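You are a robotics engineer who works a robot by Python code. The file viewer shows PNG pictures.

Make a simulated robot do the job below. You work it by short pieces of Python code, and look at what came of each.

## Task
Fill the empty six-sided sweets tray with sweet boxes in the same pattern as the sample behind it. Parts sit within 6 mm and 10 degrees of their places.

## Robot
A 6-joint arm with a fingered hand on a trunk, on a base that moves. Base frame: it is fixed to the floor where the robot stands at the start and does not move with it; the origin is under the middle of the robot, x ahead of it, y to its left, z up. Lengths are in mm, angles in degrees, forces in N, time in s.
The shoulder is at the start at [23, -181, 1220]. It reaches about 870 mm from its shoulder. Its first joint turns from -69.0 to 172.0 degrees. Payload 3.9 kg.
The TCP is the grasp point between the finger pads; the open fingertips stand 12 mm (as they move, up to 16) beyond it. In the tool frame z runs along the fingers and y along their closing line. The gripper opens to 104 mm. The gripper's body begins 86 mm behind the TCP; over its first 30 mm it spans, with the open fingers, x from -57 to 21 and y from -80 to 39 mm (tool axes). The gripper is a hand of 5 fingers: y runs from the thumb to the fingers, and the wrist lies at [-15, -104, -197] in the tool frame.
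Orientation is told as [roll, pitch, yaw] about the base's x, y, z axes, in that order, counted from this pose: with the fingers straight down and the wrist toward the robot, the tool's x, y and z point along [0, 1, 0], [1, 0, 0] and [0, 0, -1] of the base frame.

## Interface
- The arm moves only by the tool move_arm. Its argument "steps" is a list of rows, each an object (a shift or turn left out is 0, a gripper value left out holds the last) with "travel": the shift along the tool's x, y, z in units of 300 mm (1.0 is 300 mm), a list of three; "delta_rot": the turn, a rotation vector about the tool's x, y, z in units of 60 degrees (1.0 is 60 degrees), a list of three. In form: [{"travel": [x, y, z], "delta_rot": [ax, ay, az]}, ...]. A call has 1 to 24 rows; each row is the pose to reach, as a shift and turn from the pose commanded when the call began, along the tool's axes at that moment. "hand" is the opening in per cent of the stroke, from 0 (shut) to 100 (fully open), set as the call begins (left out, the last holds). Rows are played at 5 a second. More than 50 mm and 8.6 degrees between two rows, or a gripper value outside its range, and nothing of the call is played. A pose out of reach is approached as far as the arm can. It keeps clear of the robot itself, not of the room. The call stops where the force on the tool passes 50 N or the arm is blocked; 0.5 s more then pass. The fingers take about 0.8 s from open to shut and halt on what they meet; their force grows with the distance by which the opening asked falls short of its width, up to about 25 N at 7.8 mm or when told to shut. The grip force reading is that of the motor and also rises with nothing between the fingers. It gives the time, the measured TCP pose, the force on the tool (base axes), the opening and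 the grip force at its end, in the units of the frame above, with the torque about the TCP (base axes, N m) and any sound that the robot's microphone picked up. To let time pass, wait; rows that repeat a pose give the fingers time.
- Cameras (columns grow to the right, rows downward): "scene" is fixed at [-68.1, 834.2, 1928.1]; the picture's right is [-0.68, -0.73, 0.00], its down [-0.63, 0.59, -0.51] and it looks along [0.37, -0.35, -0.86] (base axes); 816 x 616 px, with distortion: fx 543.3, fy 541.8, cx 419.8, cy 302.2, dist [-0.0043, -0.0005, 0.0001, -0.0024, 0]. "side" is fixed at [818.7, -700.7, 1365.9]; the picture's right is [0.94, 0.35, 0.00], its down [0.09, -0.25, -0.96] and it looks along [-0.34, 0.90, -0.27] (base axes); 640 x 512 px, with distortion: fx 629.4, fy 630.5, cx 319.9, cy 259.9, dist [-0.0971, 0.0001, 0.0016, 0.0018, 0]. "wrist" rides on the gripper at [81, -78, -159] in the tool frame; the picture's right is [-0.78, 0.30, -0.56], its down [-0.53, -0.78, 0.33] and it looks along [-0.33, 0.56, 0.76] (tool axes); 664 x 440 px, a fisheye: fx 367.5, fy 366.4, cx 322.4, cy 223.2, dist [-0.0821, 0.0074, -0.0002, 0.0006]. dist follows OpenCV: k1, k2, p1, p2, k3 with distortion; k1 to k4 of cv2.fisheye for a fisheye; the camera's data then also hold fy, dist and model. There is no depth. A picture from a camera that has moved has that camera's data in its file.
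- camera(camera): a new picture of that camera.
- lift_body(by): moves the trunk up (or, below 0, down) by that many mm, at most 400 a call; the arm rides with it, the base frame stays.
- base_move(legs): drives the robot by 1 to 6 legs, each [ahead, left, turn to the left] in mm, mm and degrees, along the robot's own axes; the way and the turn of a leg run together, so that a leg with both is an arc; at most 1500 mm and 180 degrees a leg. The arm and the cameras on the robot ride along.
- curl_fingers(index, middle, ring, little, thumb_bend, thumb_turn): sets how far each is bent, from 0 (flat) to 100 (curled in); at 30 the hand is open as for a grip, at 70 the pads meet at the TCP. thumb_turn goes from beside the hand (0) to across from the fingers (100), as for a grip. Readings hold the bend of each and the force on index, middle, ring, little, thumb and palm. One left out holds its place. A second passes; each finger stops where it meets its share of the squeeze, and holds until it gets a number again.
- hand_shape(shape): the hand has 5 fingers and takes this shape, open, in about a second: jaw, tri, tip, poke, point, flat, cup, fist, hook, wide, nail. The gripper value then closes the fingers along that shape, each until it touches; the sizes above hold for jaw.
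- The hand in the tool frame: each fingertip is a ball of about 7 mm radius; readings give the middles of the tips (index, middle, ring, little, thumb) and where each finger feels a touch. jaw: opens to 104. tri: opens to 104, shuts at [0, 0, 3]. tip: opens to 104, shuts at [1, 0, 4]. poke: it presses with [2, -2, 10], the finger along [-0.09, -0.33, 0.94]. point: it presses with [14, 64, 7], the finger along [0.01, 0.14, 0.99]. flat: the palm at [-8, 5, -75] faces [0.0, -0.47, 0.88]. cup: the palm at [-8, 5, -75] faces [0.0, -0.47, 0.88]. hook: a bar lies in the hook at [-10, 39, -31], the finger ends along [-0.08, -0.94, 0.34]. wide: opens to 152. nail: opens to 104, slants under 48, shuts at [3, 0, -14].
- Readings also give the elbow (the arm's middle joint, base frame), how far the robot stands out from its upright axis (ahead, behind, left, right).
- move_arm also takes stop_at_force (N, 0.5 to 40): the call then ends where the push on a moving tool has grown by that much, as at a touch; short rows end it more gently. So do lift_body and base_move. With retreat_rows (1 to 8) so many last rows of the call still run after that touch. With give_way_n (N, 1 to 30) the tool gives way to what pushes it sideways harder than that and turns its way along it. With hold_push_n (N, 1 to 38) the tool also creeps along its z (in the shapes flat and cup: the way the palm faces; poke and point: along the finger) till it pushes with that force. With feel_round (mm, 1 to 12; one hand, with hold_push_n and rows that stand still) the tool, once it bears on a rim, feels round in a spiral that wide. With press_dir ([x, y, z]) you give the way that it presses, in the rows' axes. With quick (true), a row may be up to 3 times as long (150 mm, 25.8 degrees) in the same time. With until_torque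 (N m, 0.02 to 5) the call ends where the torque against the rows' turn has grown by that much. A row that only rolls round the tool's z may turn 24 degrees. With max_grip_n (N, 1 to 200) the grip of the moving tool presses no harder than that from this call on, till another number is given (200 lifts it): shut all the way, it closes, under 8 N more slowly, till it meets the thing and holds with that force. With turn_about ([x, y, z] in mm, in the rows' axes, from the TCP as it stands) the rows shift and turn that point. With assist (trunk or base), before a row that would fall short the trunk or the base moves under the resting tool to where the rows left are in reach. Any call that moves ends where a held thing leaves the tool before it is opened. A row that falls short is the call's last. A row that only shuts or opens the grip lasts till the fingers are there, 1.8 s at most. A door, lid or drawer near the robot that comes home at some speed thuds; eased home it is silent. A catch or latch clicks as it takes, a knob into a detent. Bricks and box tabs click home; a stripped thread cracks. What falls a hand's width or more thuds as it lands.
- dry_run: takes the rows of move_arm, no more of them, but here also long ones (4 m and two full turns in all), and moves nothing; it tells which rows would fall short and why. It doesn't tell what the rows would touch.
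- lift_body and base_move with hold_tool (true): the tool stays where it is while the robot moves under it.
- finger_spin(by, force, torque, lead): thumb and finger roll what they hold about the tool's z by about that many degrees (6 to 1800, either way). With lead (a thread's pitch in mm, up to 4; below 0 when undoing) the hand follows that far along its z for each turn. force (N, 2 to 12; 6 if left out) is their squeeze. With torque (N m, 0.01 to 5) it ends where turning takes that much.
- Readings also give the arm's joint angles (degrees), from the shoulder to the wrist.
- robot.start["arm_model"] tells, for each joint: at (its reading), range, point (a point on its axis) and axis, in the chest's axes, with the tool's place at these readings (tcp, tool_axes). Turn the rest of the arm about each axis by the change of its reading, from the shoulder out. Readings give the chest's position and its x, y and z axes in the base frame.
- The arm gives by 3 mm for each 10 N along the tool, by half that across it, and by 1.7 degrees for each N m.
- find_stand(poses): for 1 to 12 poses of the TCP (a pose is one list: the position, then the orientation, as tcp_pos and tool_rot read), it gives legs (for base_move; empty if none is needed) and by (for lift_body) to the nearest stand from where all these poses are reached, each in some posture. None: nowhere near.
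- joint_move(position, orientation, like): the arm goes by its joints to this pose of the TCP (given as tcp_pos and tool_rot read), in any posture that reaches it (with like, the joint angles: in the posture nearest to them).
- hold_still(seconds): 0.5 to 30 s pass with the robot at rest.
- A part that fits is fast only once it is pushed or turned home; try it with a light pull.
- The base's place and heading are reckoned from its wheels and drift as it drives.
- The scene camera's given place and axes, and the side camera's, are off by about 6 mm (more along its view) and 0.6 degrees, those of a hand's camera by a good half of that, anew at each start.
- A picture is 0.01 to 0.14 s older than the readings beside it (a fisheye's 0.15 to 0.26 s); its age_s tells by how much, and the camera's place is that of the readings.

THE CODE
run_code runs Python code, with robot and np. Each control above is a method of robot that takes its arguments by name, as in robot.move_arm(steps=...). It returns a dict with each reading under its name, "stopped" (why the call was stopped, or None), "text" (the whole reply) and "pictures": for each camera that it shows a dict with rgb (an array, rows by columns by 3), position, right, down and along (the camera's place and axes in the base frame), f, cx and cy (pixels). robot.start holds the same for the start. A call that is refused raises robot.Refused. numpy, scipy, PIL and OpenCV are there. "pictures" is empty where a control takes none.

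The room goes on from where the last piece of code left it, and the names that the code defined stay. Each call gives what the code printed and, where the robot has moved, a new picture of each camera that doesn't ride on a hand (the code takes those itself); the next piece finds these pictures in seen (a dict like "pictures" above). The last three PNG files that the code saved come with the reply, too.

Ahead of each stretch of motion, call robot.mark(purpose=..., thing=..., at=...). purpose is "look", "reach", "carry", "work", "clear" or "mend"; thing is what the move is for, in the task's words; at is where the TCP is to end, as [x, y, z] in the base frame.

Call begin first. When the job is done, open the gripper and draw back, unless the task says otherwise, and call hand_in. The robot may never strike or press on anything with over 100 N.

Request:
begin()

```text
The code runs in /workdir/runs/start0.
time_s: 0.0
tcp_pos: [471.1, -339.9, 1065.0]
tool_rot: [0.0, 0.1, 0.0]
ft_force: [0.4, 0.6, 0.7]
ft_torque: [0.0, 0.04, 0.01]
gripper_width: 103.5
grasp_force: 0.1
shape: jaw
bend: [30.0, 30.0, 30.0, 30.0, 30.0, 97.0]
finger forces: [0.1, 0.0, 0.0, 0.0, 0.0, 0.0]
fingertips: [[6.3, 58.1, 3.1], [-10.5, 58.7, 4.0], [-28.8, 59.4, -0.4], [-42.9, 57.3, -19.0], [-0.3, -58.8, 1.9]]
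joint angles: [33.5, 38.9, 0.0, 125.5, 41.9, -111.2, 22.8]
elbow: [179.9, -390.9, 1016.4]
trunk travel left (down, up): [-325.0, 132.0]
robot x, y, heading: [2.7, 0.9, 0.0]
stands out: [547.0, 284.0, 284.0, 469.0]
chest position: [-16.4, -4.5, 1221.1]
chest axes: [[0.9988, 0.0002, -0.0485], [0.0, 1.0, 0.0032], [0.0485, -0.0032, 0.9988]]
at 0 s; pictures: scene, side
```

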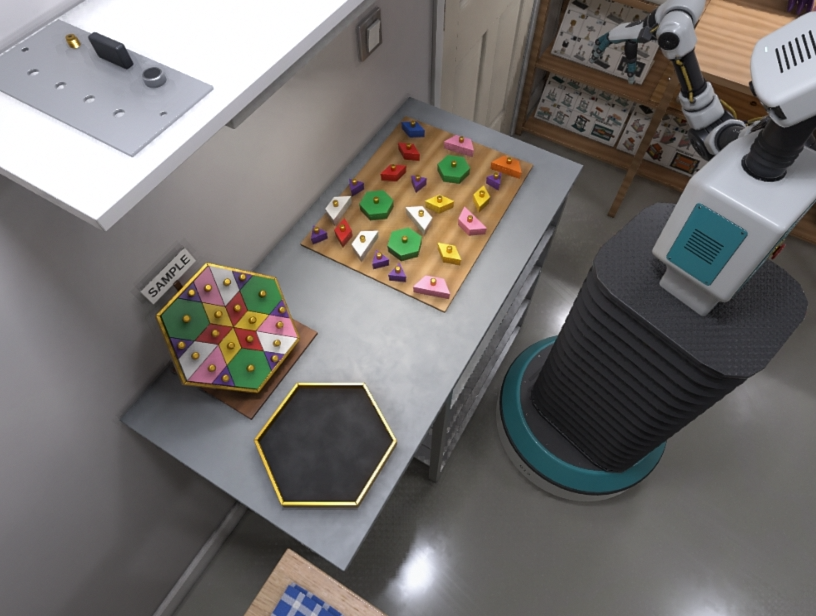

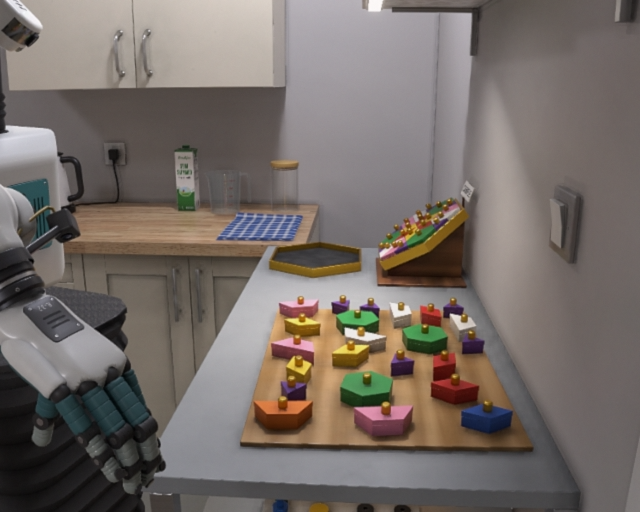

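```python
import numpy as np, cv2, json
from PIL import Image
s=robot.start
print(s.keys())
for k,v in s.items():
    if k not in('pictures','text'): print(k,v)
for k,p in s['pictures'].items():
    print(k,{a:b for a,b in p.items() if a!='rgb'})
sc=s['pictures']['scene']['rgb']; sd=s['pictures']['side']['rgb']
def crop(im,x0,y0,x1,y1,k,name):
    c=cv2.resize(im[y0:y1,x0:x1],None,fx=k,fy=k,interpolation=cv2.INTER_CUBIC)
    Image.fromarray(c).save(name)
crop(sc,140,240,330,420,6,'a.png')
crop(sc,290,100,550,320,5,'b.png')
crop(sd,230,180,550,460,4,'c.png')
```

```text
dict_keys(['stopped', 'text', 'time_s', 'tcp_pos', 'tool_rot', 'ft_force', 'ft_torque', 'gripper_width', 'grasp_force', 'shape', 'bend', 'finger forces', 'fingertips', 'joint angles', 'elbow', 'trunk travel left (down, up)', 'robot x, y, heading', 'stands out', 'chest position', 'chest axes', 'pictures', 'arm_model'])
stopped None
time_s 0.0
tcp_pos [471.1, -339.9, 1065.0]
tool_rot [0.0, 0.1, 0.0]
ft_force [0.4, 0.6, 0.7]
ft_torque [0.0, 0.04, 0.01]
gripper_width 103.5
grasp_force 0.1
shape jaw
bend [30.0, 30.0, 30.0, 30.0, 30.0, 97.0]
finger forces [0.1, 0.0, 0.0, 0.0, 0.0, 0.0]
fingertips [[6.3, 58.1, 3.1], [-10.5, 58.7, 4.0], [-28.8, 59.4, -0.4], [-42.9, 57.3, -19.0], [-0.3, -58.8, 1.9]]
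joint angles [33.5, 38.9, 0.0, 125.5, 41.9, -111.2, 22.8]
elbow [179.9, -390.9, 1016.4]
trunk travel left (down, up) [-325.0, 132.0]
robot x, y, heading [2.7, 0.9, 0.0]
stands out [547.0, 284.0, 284.0, 469.0]
chest position [-16.4, -4.5, 1221.1]
chest axes [[0.9988, 0.0002, -0.0485], [0.0, 1.0, 0.0032], [0.0485, -0.0032, 0.9988]]
arm_model {'at': [33.48, 38.85, 0.0, 125.49, 41.86, -111.22, 22.85], 'range': [[-66.0, 170.0], [-23.0, 147.0], [0.0, 0.0], [2.0, 144.0], [-164.0, 164.0], [-115.0, 115.0], [-172.0, 172.0]], 'point': [[38.7, -107.7, 1.4], [38.6, -177.4, 1.6], [81.3, -239.9, -62.7], [205.9, -385.7, -196.1], [272.4, -365.4, -122.2], [379.2, -346.6, 63.6], [414.4, -346.9, 21.3]], 'axis': [[-0.0002, -1.0, 0.0032], [-0.8335, -0.0016, -0.5524], [0.0, 0.0, 0.0], [-0.3467, -0.7771, 0.5254], [0.4289, 0.3668, 0.8255], [0.2984, -0.9201, 0.2537], [0.6396, -0.0045, -0.7687]], 'slides': [False, False, False, False, False, False, False], 'tcp': [493.0, -332.7, -128.4], 'tool_axes': [[0.0001, 1.0, -0.0058], [0.9988, 0.0002, 0.0482], [0.0482, -0.0058, -0.9988]]}
scene {'position': array([ -68.1,  834.2, 1928.1]), 'right': array([-0.6834, -0.7301,  0.    ]), 'down': array([-0.6284,  0.5882, -0.5091]), 'along': array([ 0.3717, -0.3479, -0.8607]), 'f': 543.3, 'cx': 419.8, 'cy': 302.2, 'fy': 541.8, 'dist': array([-0.0043, -0.0005,  0.0001, -0.0024,  0.    ]), 'model': 'radial', 'age_s': 0.067}
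wrist {'position': array([ 394.4, -257.3, 1222.7]), 'right': array([ 0.2981, -0.776 ,  0.5558]), 'down': array([-0.7757, -0.5362, -0.3326]), 'along': array([ 0.5562, -0.332 , -0.7618]), 'f': 367.5, 'cx': 322.4, 'cy': 223.2, 'fy': 366.4, 'dist': array([-0.0821,  0.0074, -0.0002,  0.0006]), 'model': 'fisheye', 'age_s': 0.204}
side {'position': array([ 818.7, -700.7, 1365.9]), 'right': array([0.937 , 0.3494, 0.    ]), 'down': array([ 0.0947, -0.2541, -0.9625]), 'along': array([-0.3363,  0.9019, -0.2711]), 'f': 629.4, 'cx': 319.9, 'cy': 259.9, 'fy': 630.5, 'dist': array([-0.0971,  0.0001,  0.0016,  0.0018,  0.    ]), 'model': 'radial', 'age_s': 0.055}
at 0 s; pictures: a.png, b.png, c.png
```

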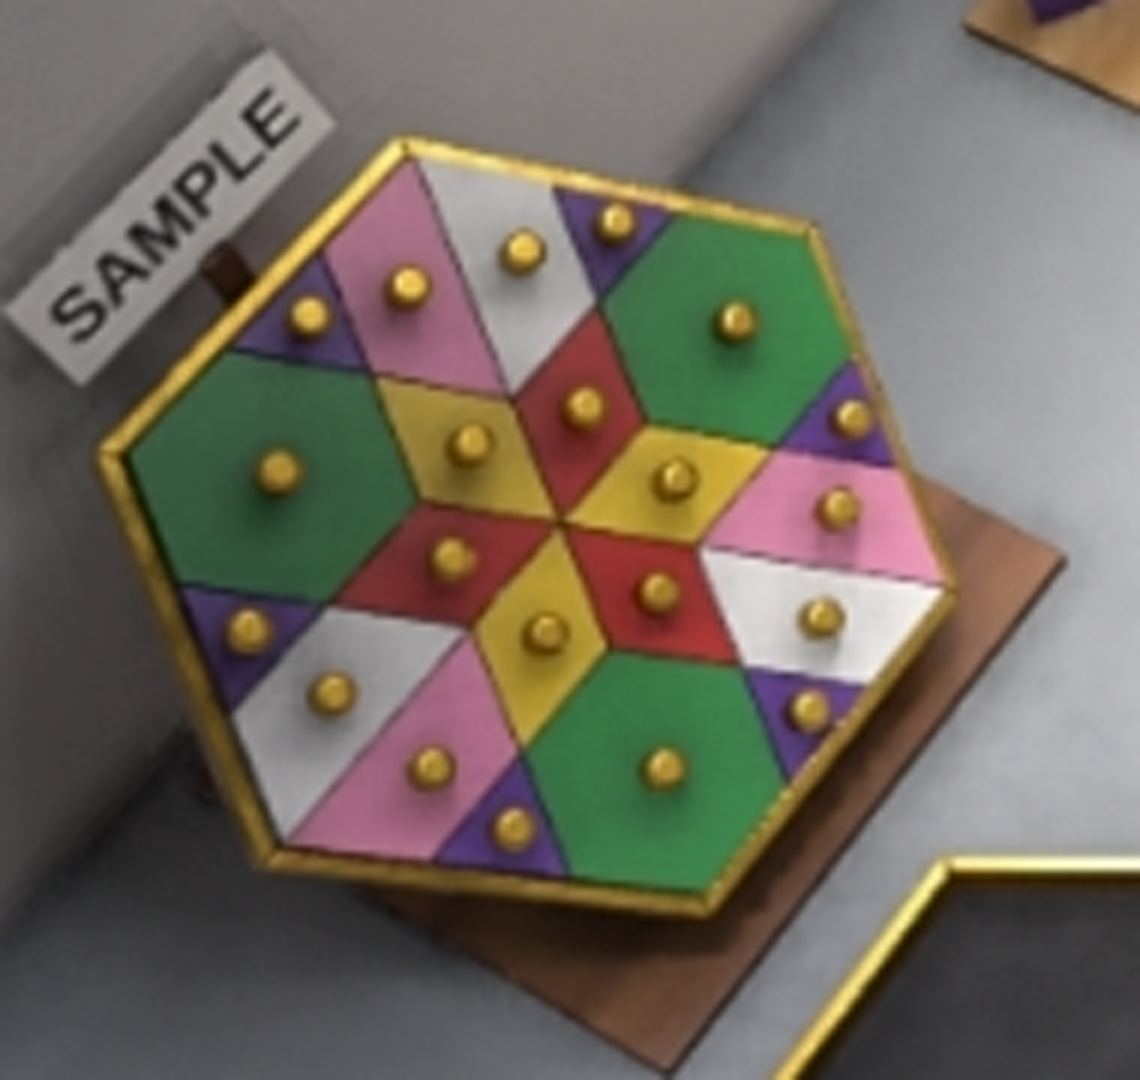

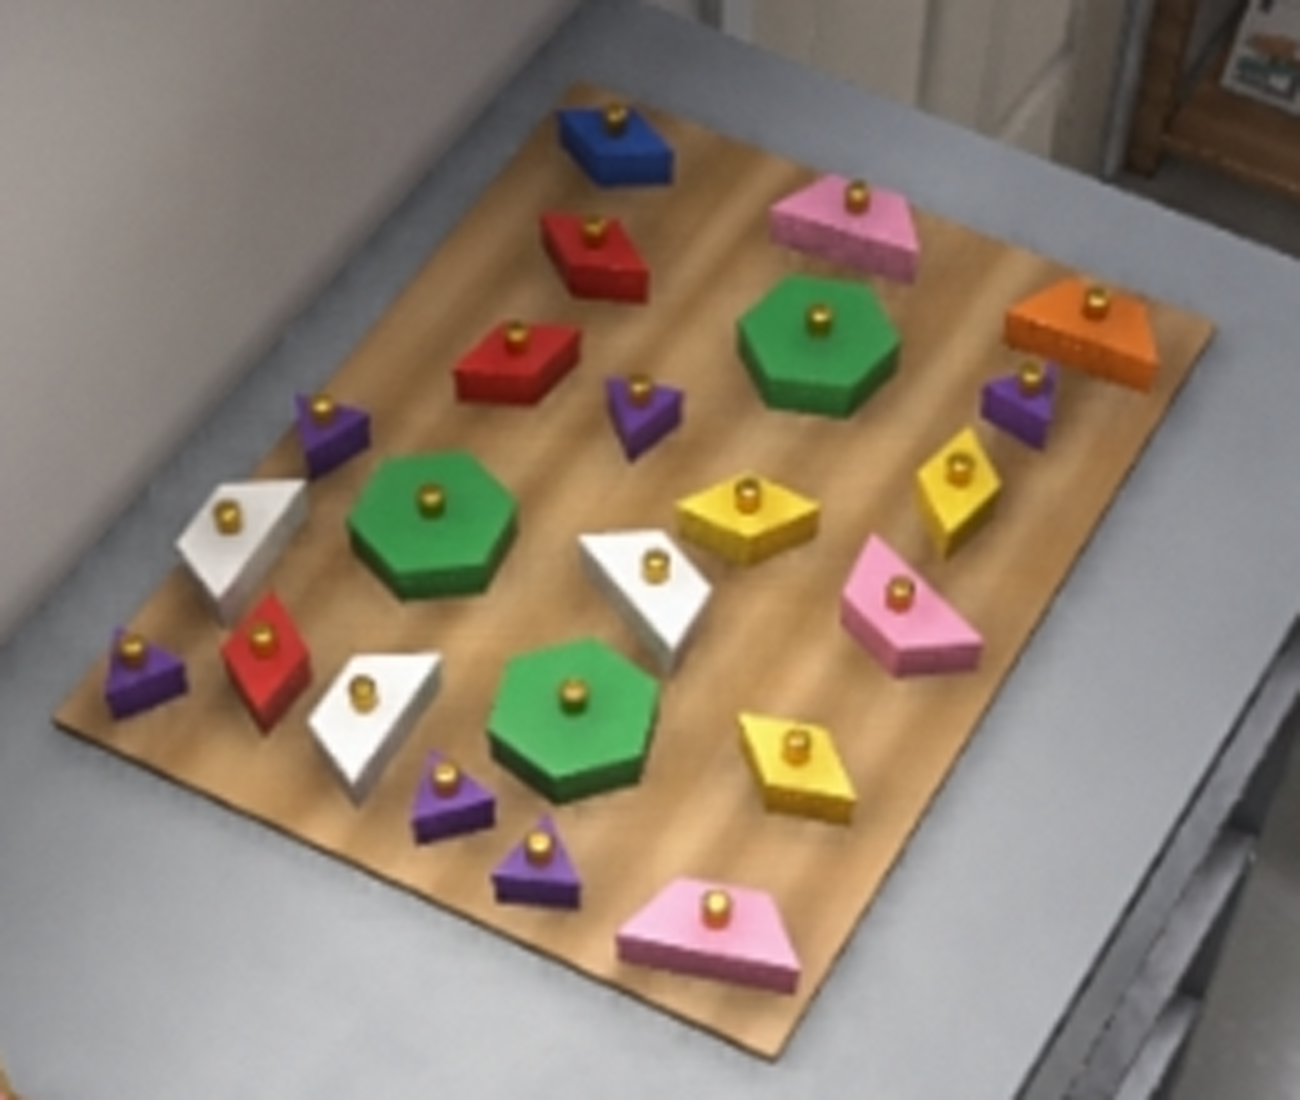

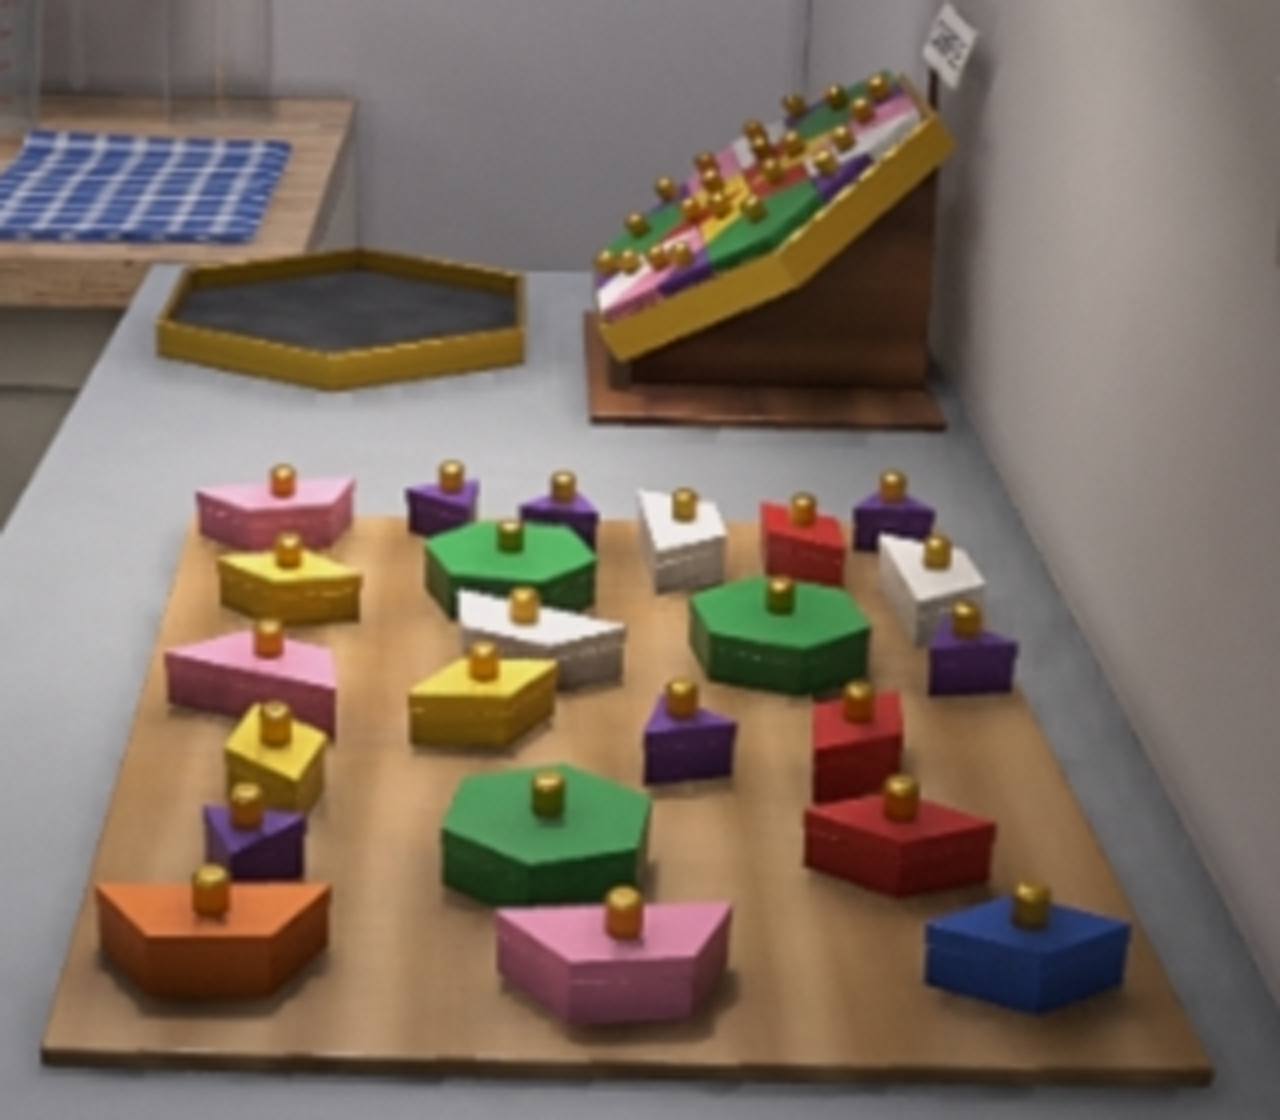

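```python
w=s['pictures']['wrist']['rgb']
crop(w,0,0,664,440,2,'a.png')
crop(sc,240,365,410,525,6,'b.png')
crop(sd,255,185,485,300,6,'c.png')
print([m for m in dir(robot) if not m.startswith('_')])
r1=robot.camera(camera='scene'); r2=robot.camera(camera='scene')
print(r1.keys())
print(np.abs(r1['pictures']['scene']['rgb'].astype(int)-r2['pictures']['scene']['rgb']).mean(), np.abs(r1['pictures']['scene']['rgb'].astype(int)-sc).mean())
```

```text
['Refused', 'start']
dict_keys(['stopped', 'text', 'taken', 'pictures'])
0.7790709086664969 0.7814038494185553
at 0 s; pictures: a.png, b.png, c.png
```

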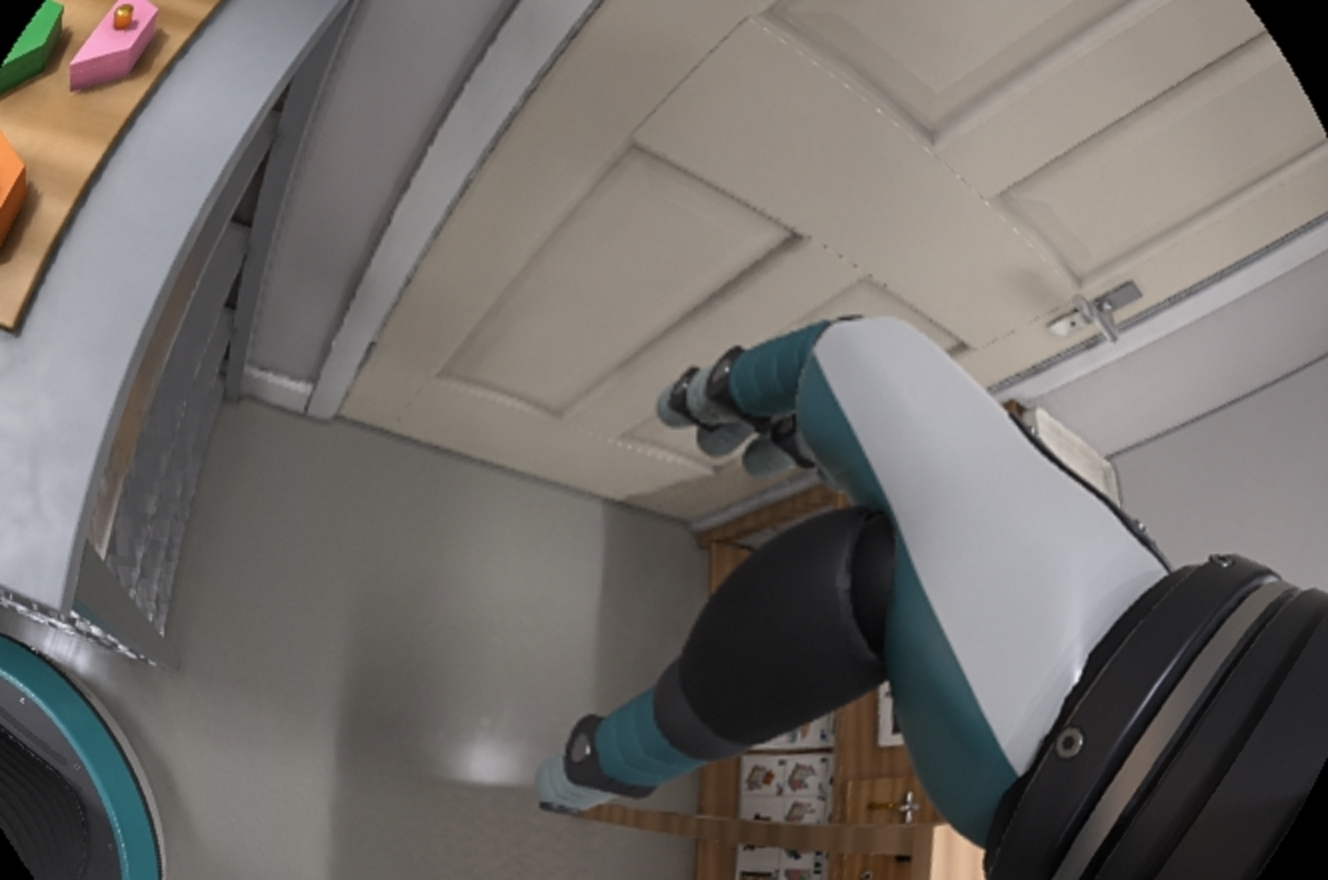

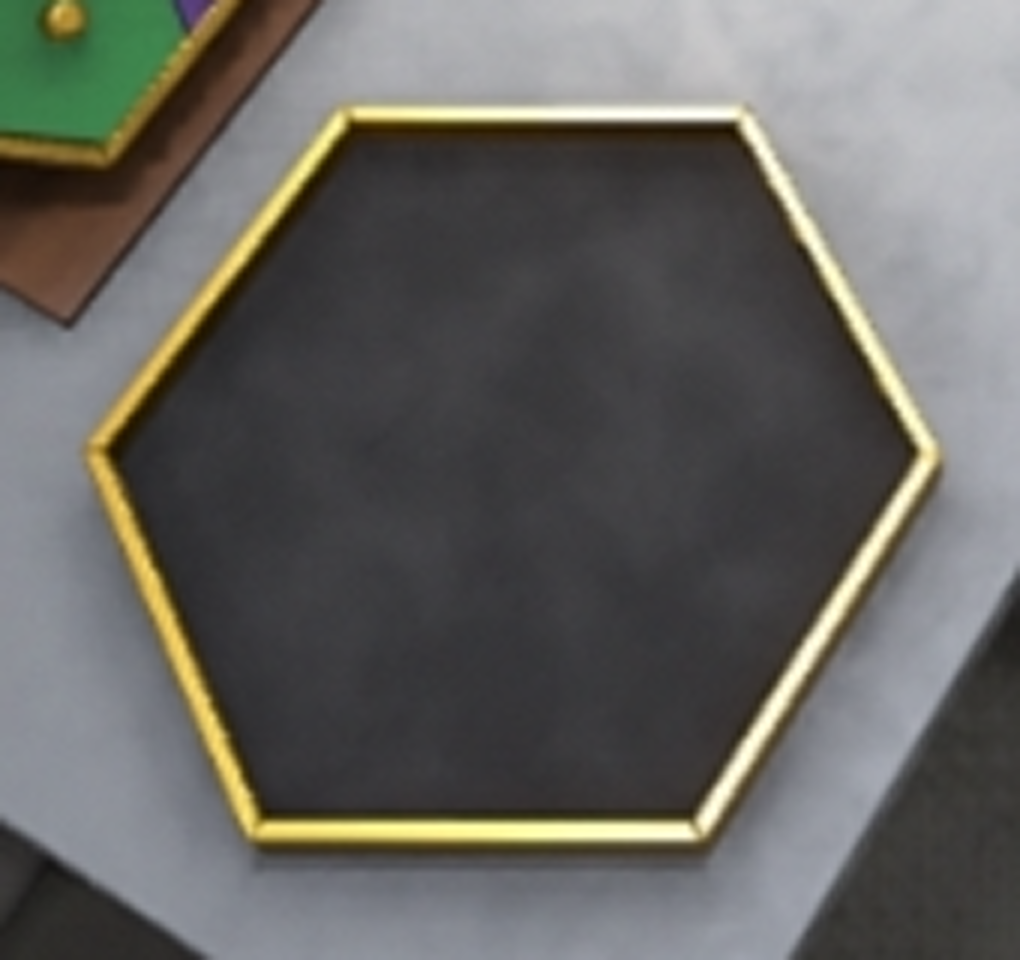

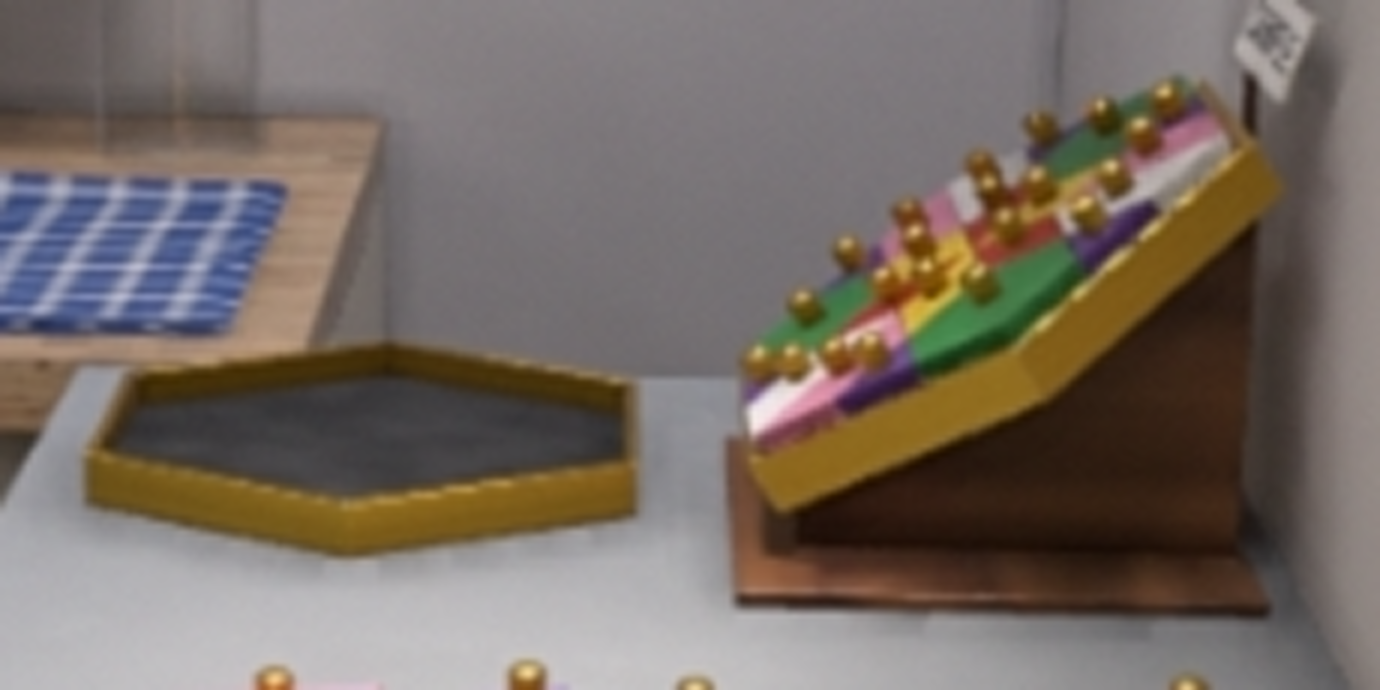

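```python
from scipy.optimize import least_squares
from scipy.spatial.transform import Rotation as Rot
def avgpic(c,n=8):
    ps=[robot.camera(camera=c)['pictures'][c] for _ in range(n)]
    p=dict(ps[-1]); p['rgbf']=np.mean([q['rgb'].astype(np.float32) for q in ps],0); p['rgb']=np.clip(p['rgbf']+.5,0,255).astype(np.uint8)
    return p
SC0=avgpic('scene'); SD0=avgpic('side'); W0=avgpic('wrist',4)
def camR(p):
    M=np.array([p['right'],p['down'],p['along']],float)
    U,_,Vt=np.linalg.svd(M); return U@Vt
class Cam:
    def __init__(s,p,R=None,t=None):
        s.R=camR(p) if R is None else R; s.t=np.array(p['position'],float) if t is None else t
        s.fx=p['f'];s.fy=p['fy'];s.cx=p['cx'];s.cy=p['cy'];s.d=np.array(p['dist'],float);s.model=p['model'];s.p=p
    def adj(s,x):
        # x: rotvec (deg, camera axes), shift (mm, camera axes)
        dR=Rot.from_rotvec(np.radians(x[:3])).as_matrix()
        return Cam(s.p,dR@s.R,s.t+s.R.T@np.array(x[3:6]))
    def proj(s,P):
        P=np.asarray(P,float); q=(P-s.t)@s.R.T
        if s.model=='fisheye':
            r=np.hypot(q[...,0],q[...,1]); th=np.arctan2(r,q[...,2]); d=s.d
            td=th*(1+d[0]*th**2+d[1]*th**4+d[2]*th**6+d[3]*th**8); k=td/np.maximum(r,1e-9)
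            x=q[...,0]*k;y=q[...,1]*k
        else:
            a=q[...,0]/q[...,2];b=q[...,1]/q[...,2];r2=a*a+b*b;k1,k2,p1,p2,k3=s.d
            k=1+k1*r2+k2*r2**2+k3*r2**3
            x=a*k+2*p1*a*b+p2*(r2+2*a*a);y=b*k+p1*(r2+2*b*b)+2*p2*a*b
        return np.stack([s.fx*x+s.cx,s.fy*y+s.cy],-1)
    def ray(s,uv):
        uv=np.asarray(uv,float);K=np.array([[s.fx,0,s.cx],[0,s.fy,s.cy],[0,0,1]])
        sh=uv.shape[:-1]
        if s.model=='fisheye':
            x=(uv[...,0]-s.cx)/s.fx;y=(uv[...,1]-s.cy)/s.fy;td=np.hypot(x,y);th=td.copy();d=s.d
            for _ in range(15): th=td/(1+d[0]*th**2+d[1]*th**4+d[2]*th**6+d[3]*th**8)
            k=np.sin(th)/np.maximum(td,1e-9);v=np.stack([x*k,y*k,np.cos(th)],-1)
        else:
            n=cv2.undistortPointsIter(uv.reshape(-1,1,2),K,s.d,None,None,(3,30,1e-9)).reshape(sh+(2,))
            v=np.concatenate([n,np.ones(sh+(1,))],-1);v/=np.linalg.norm(v,axis=-1,keepdims=True)
        return v@s.R
    def onz(s,uv,z):
        v=s.ray(uv);k=(z-s.t[2])/v[...,2];return s.t+v*np.asarray(k)[...,None]
def tri(cams,uvs):
    A=np.zeros((3,3));b=np.zeros(3)
    for c,u in zip(cams,uvs):
        v=c.ray(u);M=np.eye(3)-np.outer(v,v);A+=M;b+=M@c.t
    P=np.linalg.solve(A,b);return P,[np.round(c.proj(P)-u,1) for c,u in zip(cams,uvs)]
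cS=Cam(SC0);cD=Cam(SD0)
def un(u,v,x0,y0,k): return np.array([x0+(u+.5)/k-.5,y0+(v+.5)/k-.5])
knobs={ 'blue':((616,118),(1031,903)),'P1':((857,196),(624,912)),'orange':((1097,302),(211,890)),
'R1':((595,232),(901,797)),'G1':((820,320),(548,794)),'T1':((1031,378),(246,805)),'R2':((517,337),(858,702)),
'T2':((640,389),(682,698)),'Y1':((960,468),(275,723)),'T3':((322,408),(965,618)),'Y2':((748,495),(484,661)),
'G2':((431,499),(780,594)),'W1':((228,516),(937,551)),'W2':((656,566),(524,604)),'P2':((900,593),(268,637)),
'R3':((262,639),(803,509)),'T4':((132,649),(892,486)),'W3':((362,692),(684,504)),'G3':((573,695),(511,535)),
'Y3':((797,746),(289,549)),'T5':((445,777),(563,486)),'T6':((539,847),(451,476)),'P3':((716,908),(283,480))}
KN={}
for n,(a,b) in knobs.items():
    ua=un(*a,290,100,5);ub=un(*b,230,180,4);P,e=tri([cS,cD],[ua,ub]);KN[n]=(ua,ub,P);print(n,P.round(1),e)
oth={'b1':(un(1215,322,290,100,5),un(43,1048,230,180,4)),'b2':(un(580,82,290,100,5),un(1213,1066,230,180,4)),
't1':(un(745,115,240,365,6),un(345,505,255,185,6)),'t2':(un(930,455,240,365,6),un(92,455,255,185,6)),'t3':(un(703,830,240,365,6),un(135,372,255,185,6)),
't4':(un(255,830,240,365,6),un(388,343,255,185,6)),'t5':(un(97,452,240,365,6),un(630,383,255,185,6)),'t6':(un(345,115,240,365,6),un(632,460,255,185,6))}
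for n,(a,b) in oth.items():
    P,e=tri([cS,cD],[a,b]);print(n,P.round(1),e)
```

```text
blue [764.6  81.6 950.7] [array([-0.7, -0.6]), array([-1.5,  0.7])]
P1 [637.6  31.1 950.6] [array([-0.5, -0.3]), array([-1. ,  0.3])]
orange [503.2  -2.6 950.8] [array([-0.3, -0.1]), array([-0.6,  0.1])]
R1 [710.7 146.1 950.8] [array([-0.8, -0.6]), array([-1.5,  0.7])]
G1 [589.1 106.3 950.6] [array([-0.5, -0.3]), array([-1. ,  0.3])]
T1 [490.2  59.2 951.3] [array([-0.2, -0.1]), array([-0.4,  0.1])]
R2 [682.2 223.6 951.5] [array([-0.6, -0.4]), array([-1. ,  0.5])]
T2 [615.7 203.2 951.7] [array([-0.6, -0.4]), array([-1. ,  0.4])]
Y1 [473.8 126.8 951.8] [array([-0.3, -0.1]), array([-0.4,  0.1])]
T3 [710.9 323.6 952.3] [array([-0.6, -0.5]), array([-1. ,  0.5])]
Y2 [531.  212.  951.6] [array([-0.4, -0.2]), array([-0.7,  0.2])]
G2 [630.9 323.2 952.7] [array([-0.6, -0.4]), array([-0.8,  0.4])]
W1 [688.2 399.3 952.7] [array([-0.6, -0.5]), array([-0.9,  0.5])]
W2 [528.9 274.  952.7] [array([-0.6, -0.3]), array([-0.8,  0.3])]
P2 [439.6 202.8 952.6] [array([-0.2, -0.1]), array([-0.3,  0.1])]
R3 [619.8 433.9 952.9] [array([-0.6, -0.4]), array([-0.7,  0.4])]
T4 [655.1 480.6 953.4] [array([-0.5, -0.4]), array([-0.7,  0.3])]
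W3 [565.  420.4 953.4] [array([-0.5, -0.3]), array([-0.6,  0.3])]
G3 [499.2 352.4 953.1] [array([-0.4, -0.2]), array([-0.6,  0.2])]
Y3 [409.9 299.2 953.5] [array([-0.3, -0.1]), array([-0.4,  0.1])]
T5 [503.7 424.2 953.9] [array([-0.4, -0.2]), array([-0.5,  0.2])]
T6 [447.7 419.  954. ] [array([-0.4, -0.2]), array([-0.5,  0.2])]
P3 [372.2 384.8 954.1] [array([-0.2, -0.1]), array([-0.3,  0.1])]
b1 [470.8 -64.4 918.3] [array([0., 0.]), array([ 0., -0.])]
b2 [827.7  51.4 918.2] [array([-0.9, -0.8]), array([-2.3,  1.1])]
t1 [298.8 639.9 939. ] [array([-0.1, -0. ]), array([-0.1,  0. ])]
t2 [174.4 670.4 939.3] [array([0., 0.]), array([ 0., -0.])]
t3 [137.9 792.  941.8] [array([-0.7, -0.3]), array([-0.5,  0.1])]
t4 [225.3 885.5 941. ] [array([-0., -0.]), array([-0.,  0.])]
t5 [350.1 856.  940.3] [array([-0.5, -0.3]), array([-0.4,  0.1])]
t6 [387.6 734.8 940.7] [array([-0.6, -0.3]), array([-0.5,  0.2])]
at 0 s; pictures: none, as the robot has not moved
```

```python
for n,a,b in [('tab FR',(582,167),(146,476)),('tab BR',(410,97),(578,491)),('tab FL',(345,569),(268,246))]:
    print(n,tri([cS,cD],[np.array(a,float),np.array(b,float)]))
for uv in [(582,167),(345,569),(410,97),(122,420),(289,549),(385,615),(245,615)]:
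    P=cS.onz(np.array(uv,float),914.);print(uv,P.round(0))
for uv in [(434,480),(500,400),(590,497),(665,450)]:
    print(uv,cS.onz(np.array(uv,float),0.).round(0))
AM=s['arm_model']
def Rrpy(rpy):
    R0=np.array([[0,1,0],[1,0,0],[0,0,-1]],float).T
    return Rot.from_euler('xyz',rpy,degrees=True).as_matrix()@R0
def rpy_of(R):
    R0=np.array([[0,1,0],[1,0,0],[0,0,-1]],float).T
    return Rot.from_matrix(R@R0.T).as_euler('xyz',degrees=True)
pts=np.array(AM['point']);axs=np.array(AM['axis']);q0=np.array(AM['at'])
def fk(q,full=False):
    R=np.eye(3);t=np.zeros(3);J=[]
    for i in range(7):
        J.append((R@pts[i]+t,R@axs[i]))
        if i==2: continue
        Ri=Rot.from_rotvec(axs[i]/np.linalg.norm(axs[i])*np.radians(q[i]-q0[i])).as_matrix()
        t=t+R@(pts[i]-Ri@pts[i]);R=R@Ri
    p=R@np.array(AM['tcp'])+t;Rt=R@np.array(AM['tool_axes']).T
    return (p,Rt,J) if full else (p,Rt)
p,Rt,J=fk(q0,True)
Cax=np.array(s['chest axes']).T;Cp=np.array(s['chest position'])
print(Cax@p+Cp,rpy_of(Cax@Rt))
print(np.linalg.norm(pts[3]-pts[1]),np.linalg.norm(pts[5]-pts[3]),Rt.T@(pts[5]-p),Rt.T@axs[6])
for q4 in [2,20,40,60,90,125,144]:
    q=q0.copy();q[3]=q4;_,_,J=fk(q,True);print(q4,np.linalg.norm(J[5][0]-J[1][0]))
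print(robot.find_stand(poses=[[711,146,955,0,0,0],[655,481,955,0,0,18],[200,850,955,0,0,60],[638,31,955,0,0,0],[330,840,955,0,0,60]]))
```

```text
tab FR (array([ 385.80783476, -159.5284034 ,  905.26532999]), [array([-1. , -0.1]), array([-2., -0.])])
tab BR (array([884.09104374, -17.17344143, 909.6096348 ]), [array([-0.7, -0.7]), array([-2.1,  1.1])])
tab FL (array([ 73.84820034, 872.49482313, 918.37463102]), [array([-0.2, -0.1]), array([-0.1,  0. ])])
(582, 167) [ 380. -153.  914.]
(345, 569) [ 74. 872. 914.]
(410, 97) [876. -13. 914.]
(122, 420) [ 568. 1021.  914.]
(289, 549) [164. 923. 914.]
(385, 615) [-23. 868. 914.]
(245, 615) [ 132. 1033.  914.]
(434, 480) [208. 508.   0.]
(500, 400) [250. 127.   0.]
(590, 497) [-197.  159.    0.]
(665, 450) [-281. -165.   -0.]
[ 469.781   -336.69052 1067.87894] [-0.14874174  0.01716408  0.01220885]
332.360451919298 314.65185523050707 [ -15.02498 -104.41182 -197.17414] [2.2420000e-05 6.0178024e-01 7.9863238e-01]
2 638.7605968455497
20 645.2082251356617
40 633.8607573356663
60 603.3819410194873
90 524.0220699405377
125 387.5230581654138
144 298.10448633453933
{'stopped': None, 'text': 'legs: None\nby: None', 'legs': None, 'by': None, 'pictures': {}}
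at 0 s; pictures: scene, side
```

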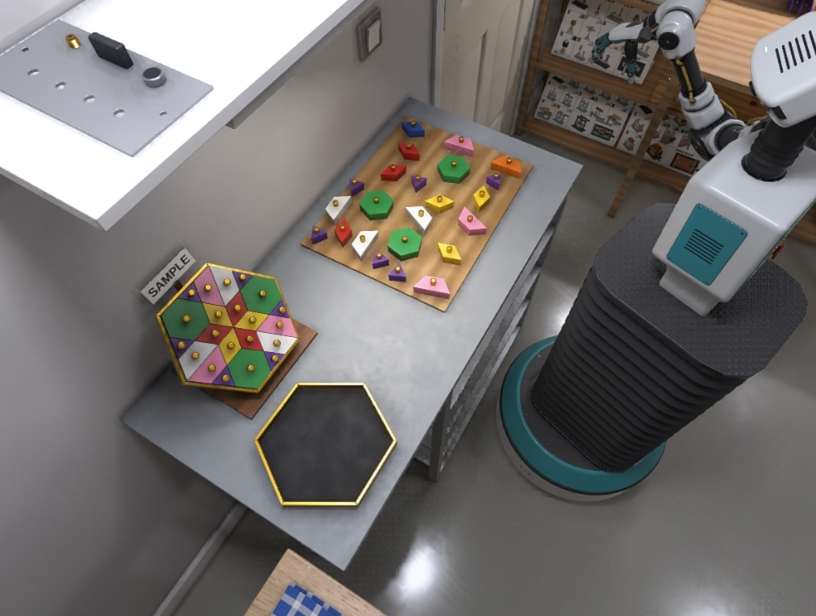

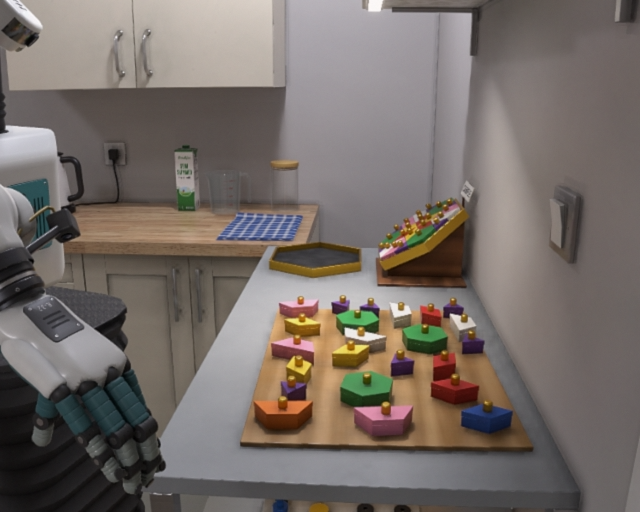

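```python
TA=np.radians(16.6);ev=np.array([np.cos(TA),np.sin(TA)]);eu=np.array([-np.sin(TA),np.cos(TA)])
def uv_of(P): return np.array([np.dot(P[:2],eu),np.dot(P[:2],ev)])
ax=axs/np.maximum(np.linalg.norm(axs,axis=1,keepdims=True),1e-9)
def rod(a,th):
    th=np.asarray(th);K=np.array([[0,-a[2],a[1]],[a[2],0,-a[0]],[-a[1],a[0],0]])
    return np.eye(3)+np.sin(th)[...,None,None]*K+(1-np.cos(th))[...,None,None]*(K@K)
def sub2(a1,a2,p,q,sg):
    # rot(a1,t1) rot(a2,t2) p = q  (batched), Paden-Kahan 2
    c=a1@a2;al=(c*(p@a2)-(q@a1))/(c*c-1);be=(c*(q@a1)-(p@a2))/(c*c-1);cr=np.cross(a1,a2)
    g2=((p*p).sum(-1)-al**2-be**2-2*al*be*c)/(cr@cr);ok=g2>=0;g=sg*np.sqrt(np.maximum(g2,0))
    z=al[...,None]*a1+be[...,None]*a2+g[...,None]*cr
    return sub1(a1,z,q),sub1(a2,p,z),ok
def sub1(a,p,q):
    p=p-(p@a)[...,None]*a;q=q-(q@a)[...,None]*a
    return np.arctan2(np.cross(p,q)@a,(p*q).sum(-1))
Sh=pts[1];Wr=pts[5];Rt0=np.array(AM['tool_axes']).T;U_,_,V_=np.linalg.svd(Rt0);Rt0=U_@V_;wt=Rt0.T@(Wr-np.array(AM['tcp']))
q4s=np.linspace(16,144,300);w4=(rod(ax[3],np.radians(q4s-q0[3]))@(Wr-pts[3]))+pts[3]-Sh;d4=np.linalg.norm(w4,axis=1)
lim=np.array(AM['range'])
def wrap(a): return (a+180)%360-180
def ik(P,R,s1=1,s2=1):
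    # chest frame, batched
    W=P+R@wt-Sh;d=np.linalg.norm(W,axis=-1);q4=np.interp(-d,-d4,q4s);ok=(d<d4[0])&(d>d4[-1])
    R4=rod(ax[3],np.radians(q4-q0[3]));p=R4@(Wr-pts[3])+pts[3]-Sh
    t1,t2,o=sub2(ax[0],ax[1],p,W*(np.linalg.norm(p,axis=-1)/d)[...,None],s1);ok&=o
    R12=rod(ax[0],t1)@rod(ax[1],t2);R124=R12@R4
    M=np.swapaxes(R124,-1,-2)@R@Rt0.T
    t5,t6,o=sub2(ax[4],ax[5],np.broadcast_to(ax[6],W.shape),M@ax[6],s2);ok&=o
    N=np.swapaxes(rod(ax[4],t5)@rod(ax[5],t6),-1,-2)@M
    e=np.cross(ax[6],ax[5]);t7=sub1(ax[6],np.broadcast_to(e,W.shape),N@e)
    q=np.stack([wrap(np.degrees(t1)+q0[0]-50)+50,wrap(np.degrees(t2)+q0[1]),0*t1,q4,wrap(np.degrees(t5)+q0[4]),wrap(np.degrees(t6)+q0[5]),wrap(np.degrees(t7)+q0[6])],-1)
    el=R12@(pts[3]-Sh)+Sh
    return q,ok,d,el
for a in(1,-1):
    for b in (1,-1): print(a,b,ik(np.array([AM['tcp']]),Rt0[None],a,b))
for n in KN: print(n,uv_of(KN[n][2]).round(0),end='; ')
print(uv_of(np.array([262.2,763.1])))
```

```text
1 1 (array([[  33.48007094,   38.84994849,    0.        ,  125.48989611,
          41.85995218, -111.22000791,   22.84991234]]), array([ True]), array([385.3323241]), array([[ 205.90034876, -385.69976814, -196.09994916]]))
1 -1 (array([[  33.48007094,   38.84994849,    0.        ,  125.48989611,
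        -138.13379139,  111.2133725 , -157.1393232 ]]), array([ True]), array([385.3323241]), array([[ 205.90034876, -385.69976814, -196.09994916]]))
-1 1 (array([[-13.13402489, 116.78073461,  -0.        , 125.48989611,
         65.818896  , -36.30537325,  61.31338581]]), array([ True]), array([385.3323241]), array([[ 101.4195594 , -472.47846758,  141.04845258]]))
-1 -1 (array([[ -13.13402489,  116.78073461,   -0.        ,  125.48989611,
        -114.18923864,   36.29873784, -118.67465999]]), array([ True]), array([385.3323241]), array([[ 101.4195594 , -472.47846758,  141.04845258]]))
blue [-140.  756.]; P1 [-152.  620.]; orange [-146.  481.]; R1 [-63. 723.]; G1 [-66. 595.]; T1 [-83. 487.]; R2 [ 19. 718.]; T2 [ 19. 648.]; Y1 [-14. 490.]; T3 [107. 774.]; Y2 [ 51. 569.]; G2 [129. 697.]; W1 [186. 774.]; W2 [111. 585.]; P2 [ 69. 479.]; R3 [239. 718.]; T4 [273. 765.]; W3 [241. 662.]; G3 [195. 579.]; Y3 [170. 478.]; T5 [263. 604.]; T6 [274. 549.]; P3 [262. 467.]; [656.38846664 469.28097219]
at 0 s; pictures: none, as the robot has not moved
```

```python
names=[n for n in KN if n not in('blue','orange')]
TC=np.array([262.2,763.1])
A=40.
def slot_xy(r,ang,A=A,TC=TC,ta=16.6):
    # ang: 0 = right (-u), 90 = back (+v)
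    t=np.radians(ang+ta-90);return TC+r*A*np.array([np.cos(t),np.sin(t)])
tp=[slot_xy(2.3,a) for a in range(30,390,60)]
PP=np.array([list(KN[n][2][:2])+[955] for n in names]+[list(t)+[955] for t in tp])
yaws=np.arange(-120,200,5.)
Ry=np.array([Rrpy([0,0,y]) for y in yaws])
def Rz(a): return Rot.from_euler('z',a,degrees=True).as_matrix()
def feas(u,v,h,dz,PP=PP,dmax=630):
    b=u*eu+v*ev;Rc=Rz(h)@Cax;pc=np.array([b[0],b[1],0])+Rz(h)@(Cp-np.array([2.7,.9,0]))+[0,0,dz]
    P=np.broadcast_to(((PP-pc)@Rc)[:,None],(len(PP),len(yaws),3));R=np.broadcast_to(Rc.T@Ry,(len(PP),len(yaws),3,3))
    q,ok,d,el=ik(P,R)
    m=np.array([4,4,-1,0,6,4,8])
    ok&=((q>=lim[:,0]+m)&(q<=lim[:,1]-m)).all(-1)&(d<dmax)
    el=el@Rc.T+pc
    return ok,q,d,el
res=[]
for u in range(150,520,25):
  for h in range(0,125,10):
    for dz in (0,60,120):
        ok,q,d,el=feas(u,10,h,dz);n=ok.sum(1)*5
        res.append((n.min(),np.sort(n)[:5].mean(),n.mean(),u,h,dz))
res.sort(key=lambda r:-r[1])
for r in res[:25]:print(np.round(r))
```

```text
[  0.  16.  81. 400.  50. 120.]
[  0.  15.  84. 375.  50. 120.]
[  0.  13.  87. 350.  50. 120.]
[  0.   8.  81. 275.  60. 120.]
[  0.   8.  77. 425.  50. 120.]
[  0.   8.  81. 475.  40. 120.]
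[  0.   7.  76. 300.  60. 120.]
[  0.   7.  93. 325.  50. 120.]
[  0.   7.  96. 400.  40. 120.]
[  0.   7.  73. 450.  50. 120.]
[  0.   6.  95. 300.  50. 120.]
[  0.   5.  97. 275.  50. 120.]
[  0.   5.  99. 375.  40. 120.]
[  0.   5.  91. 425.  40. 120.]
[  0.   4.  72. 325.  60. 120.]
[  0.   4.  79. 375.  40.  60.]
[  0.   4.  76. 400.  40.  60.]
[  0.   4.  86. 450.  40. 120.]
[  0.   3.  73. 425.  40.  60.]
[  0.   2.  84. 350.  40.  60.]
[  0.   2.  68. 375.  60. 120.]
[  0.   2.  70. 450.  40.  60.]
[  0.   2.  62. 500.  40.  60.]
[  0.   1.  87. 225.  60. 120.]
[  0.   1. 102. 350.  40. 120.]
at 0 s; pictures: none, as the robot has not moved
```

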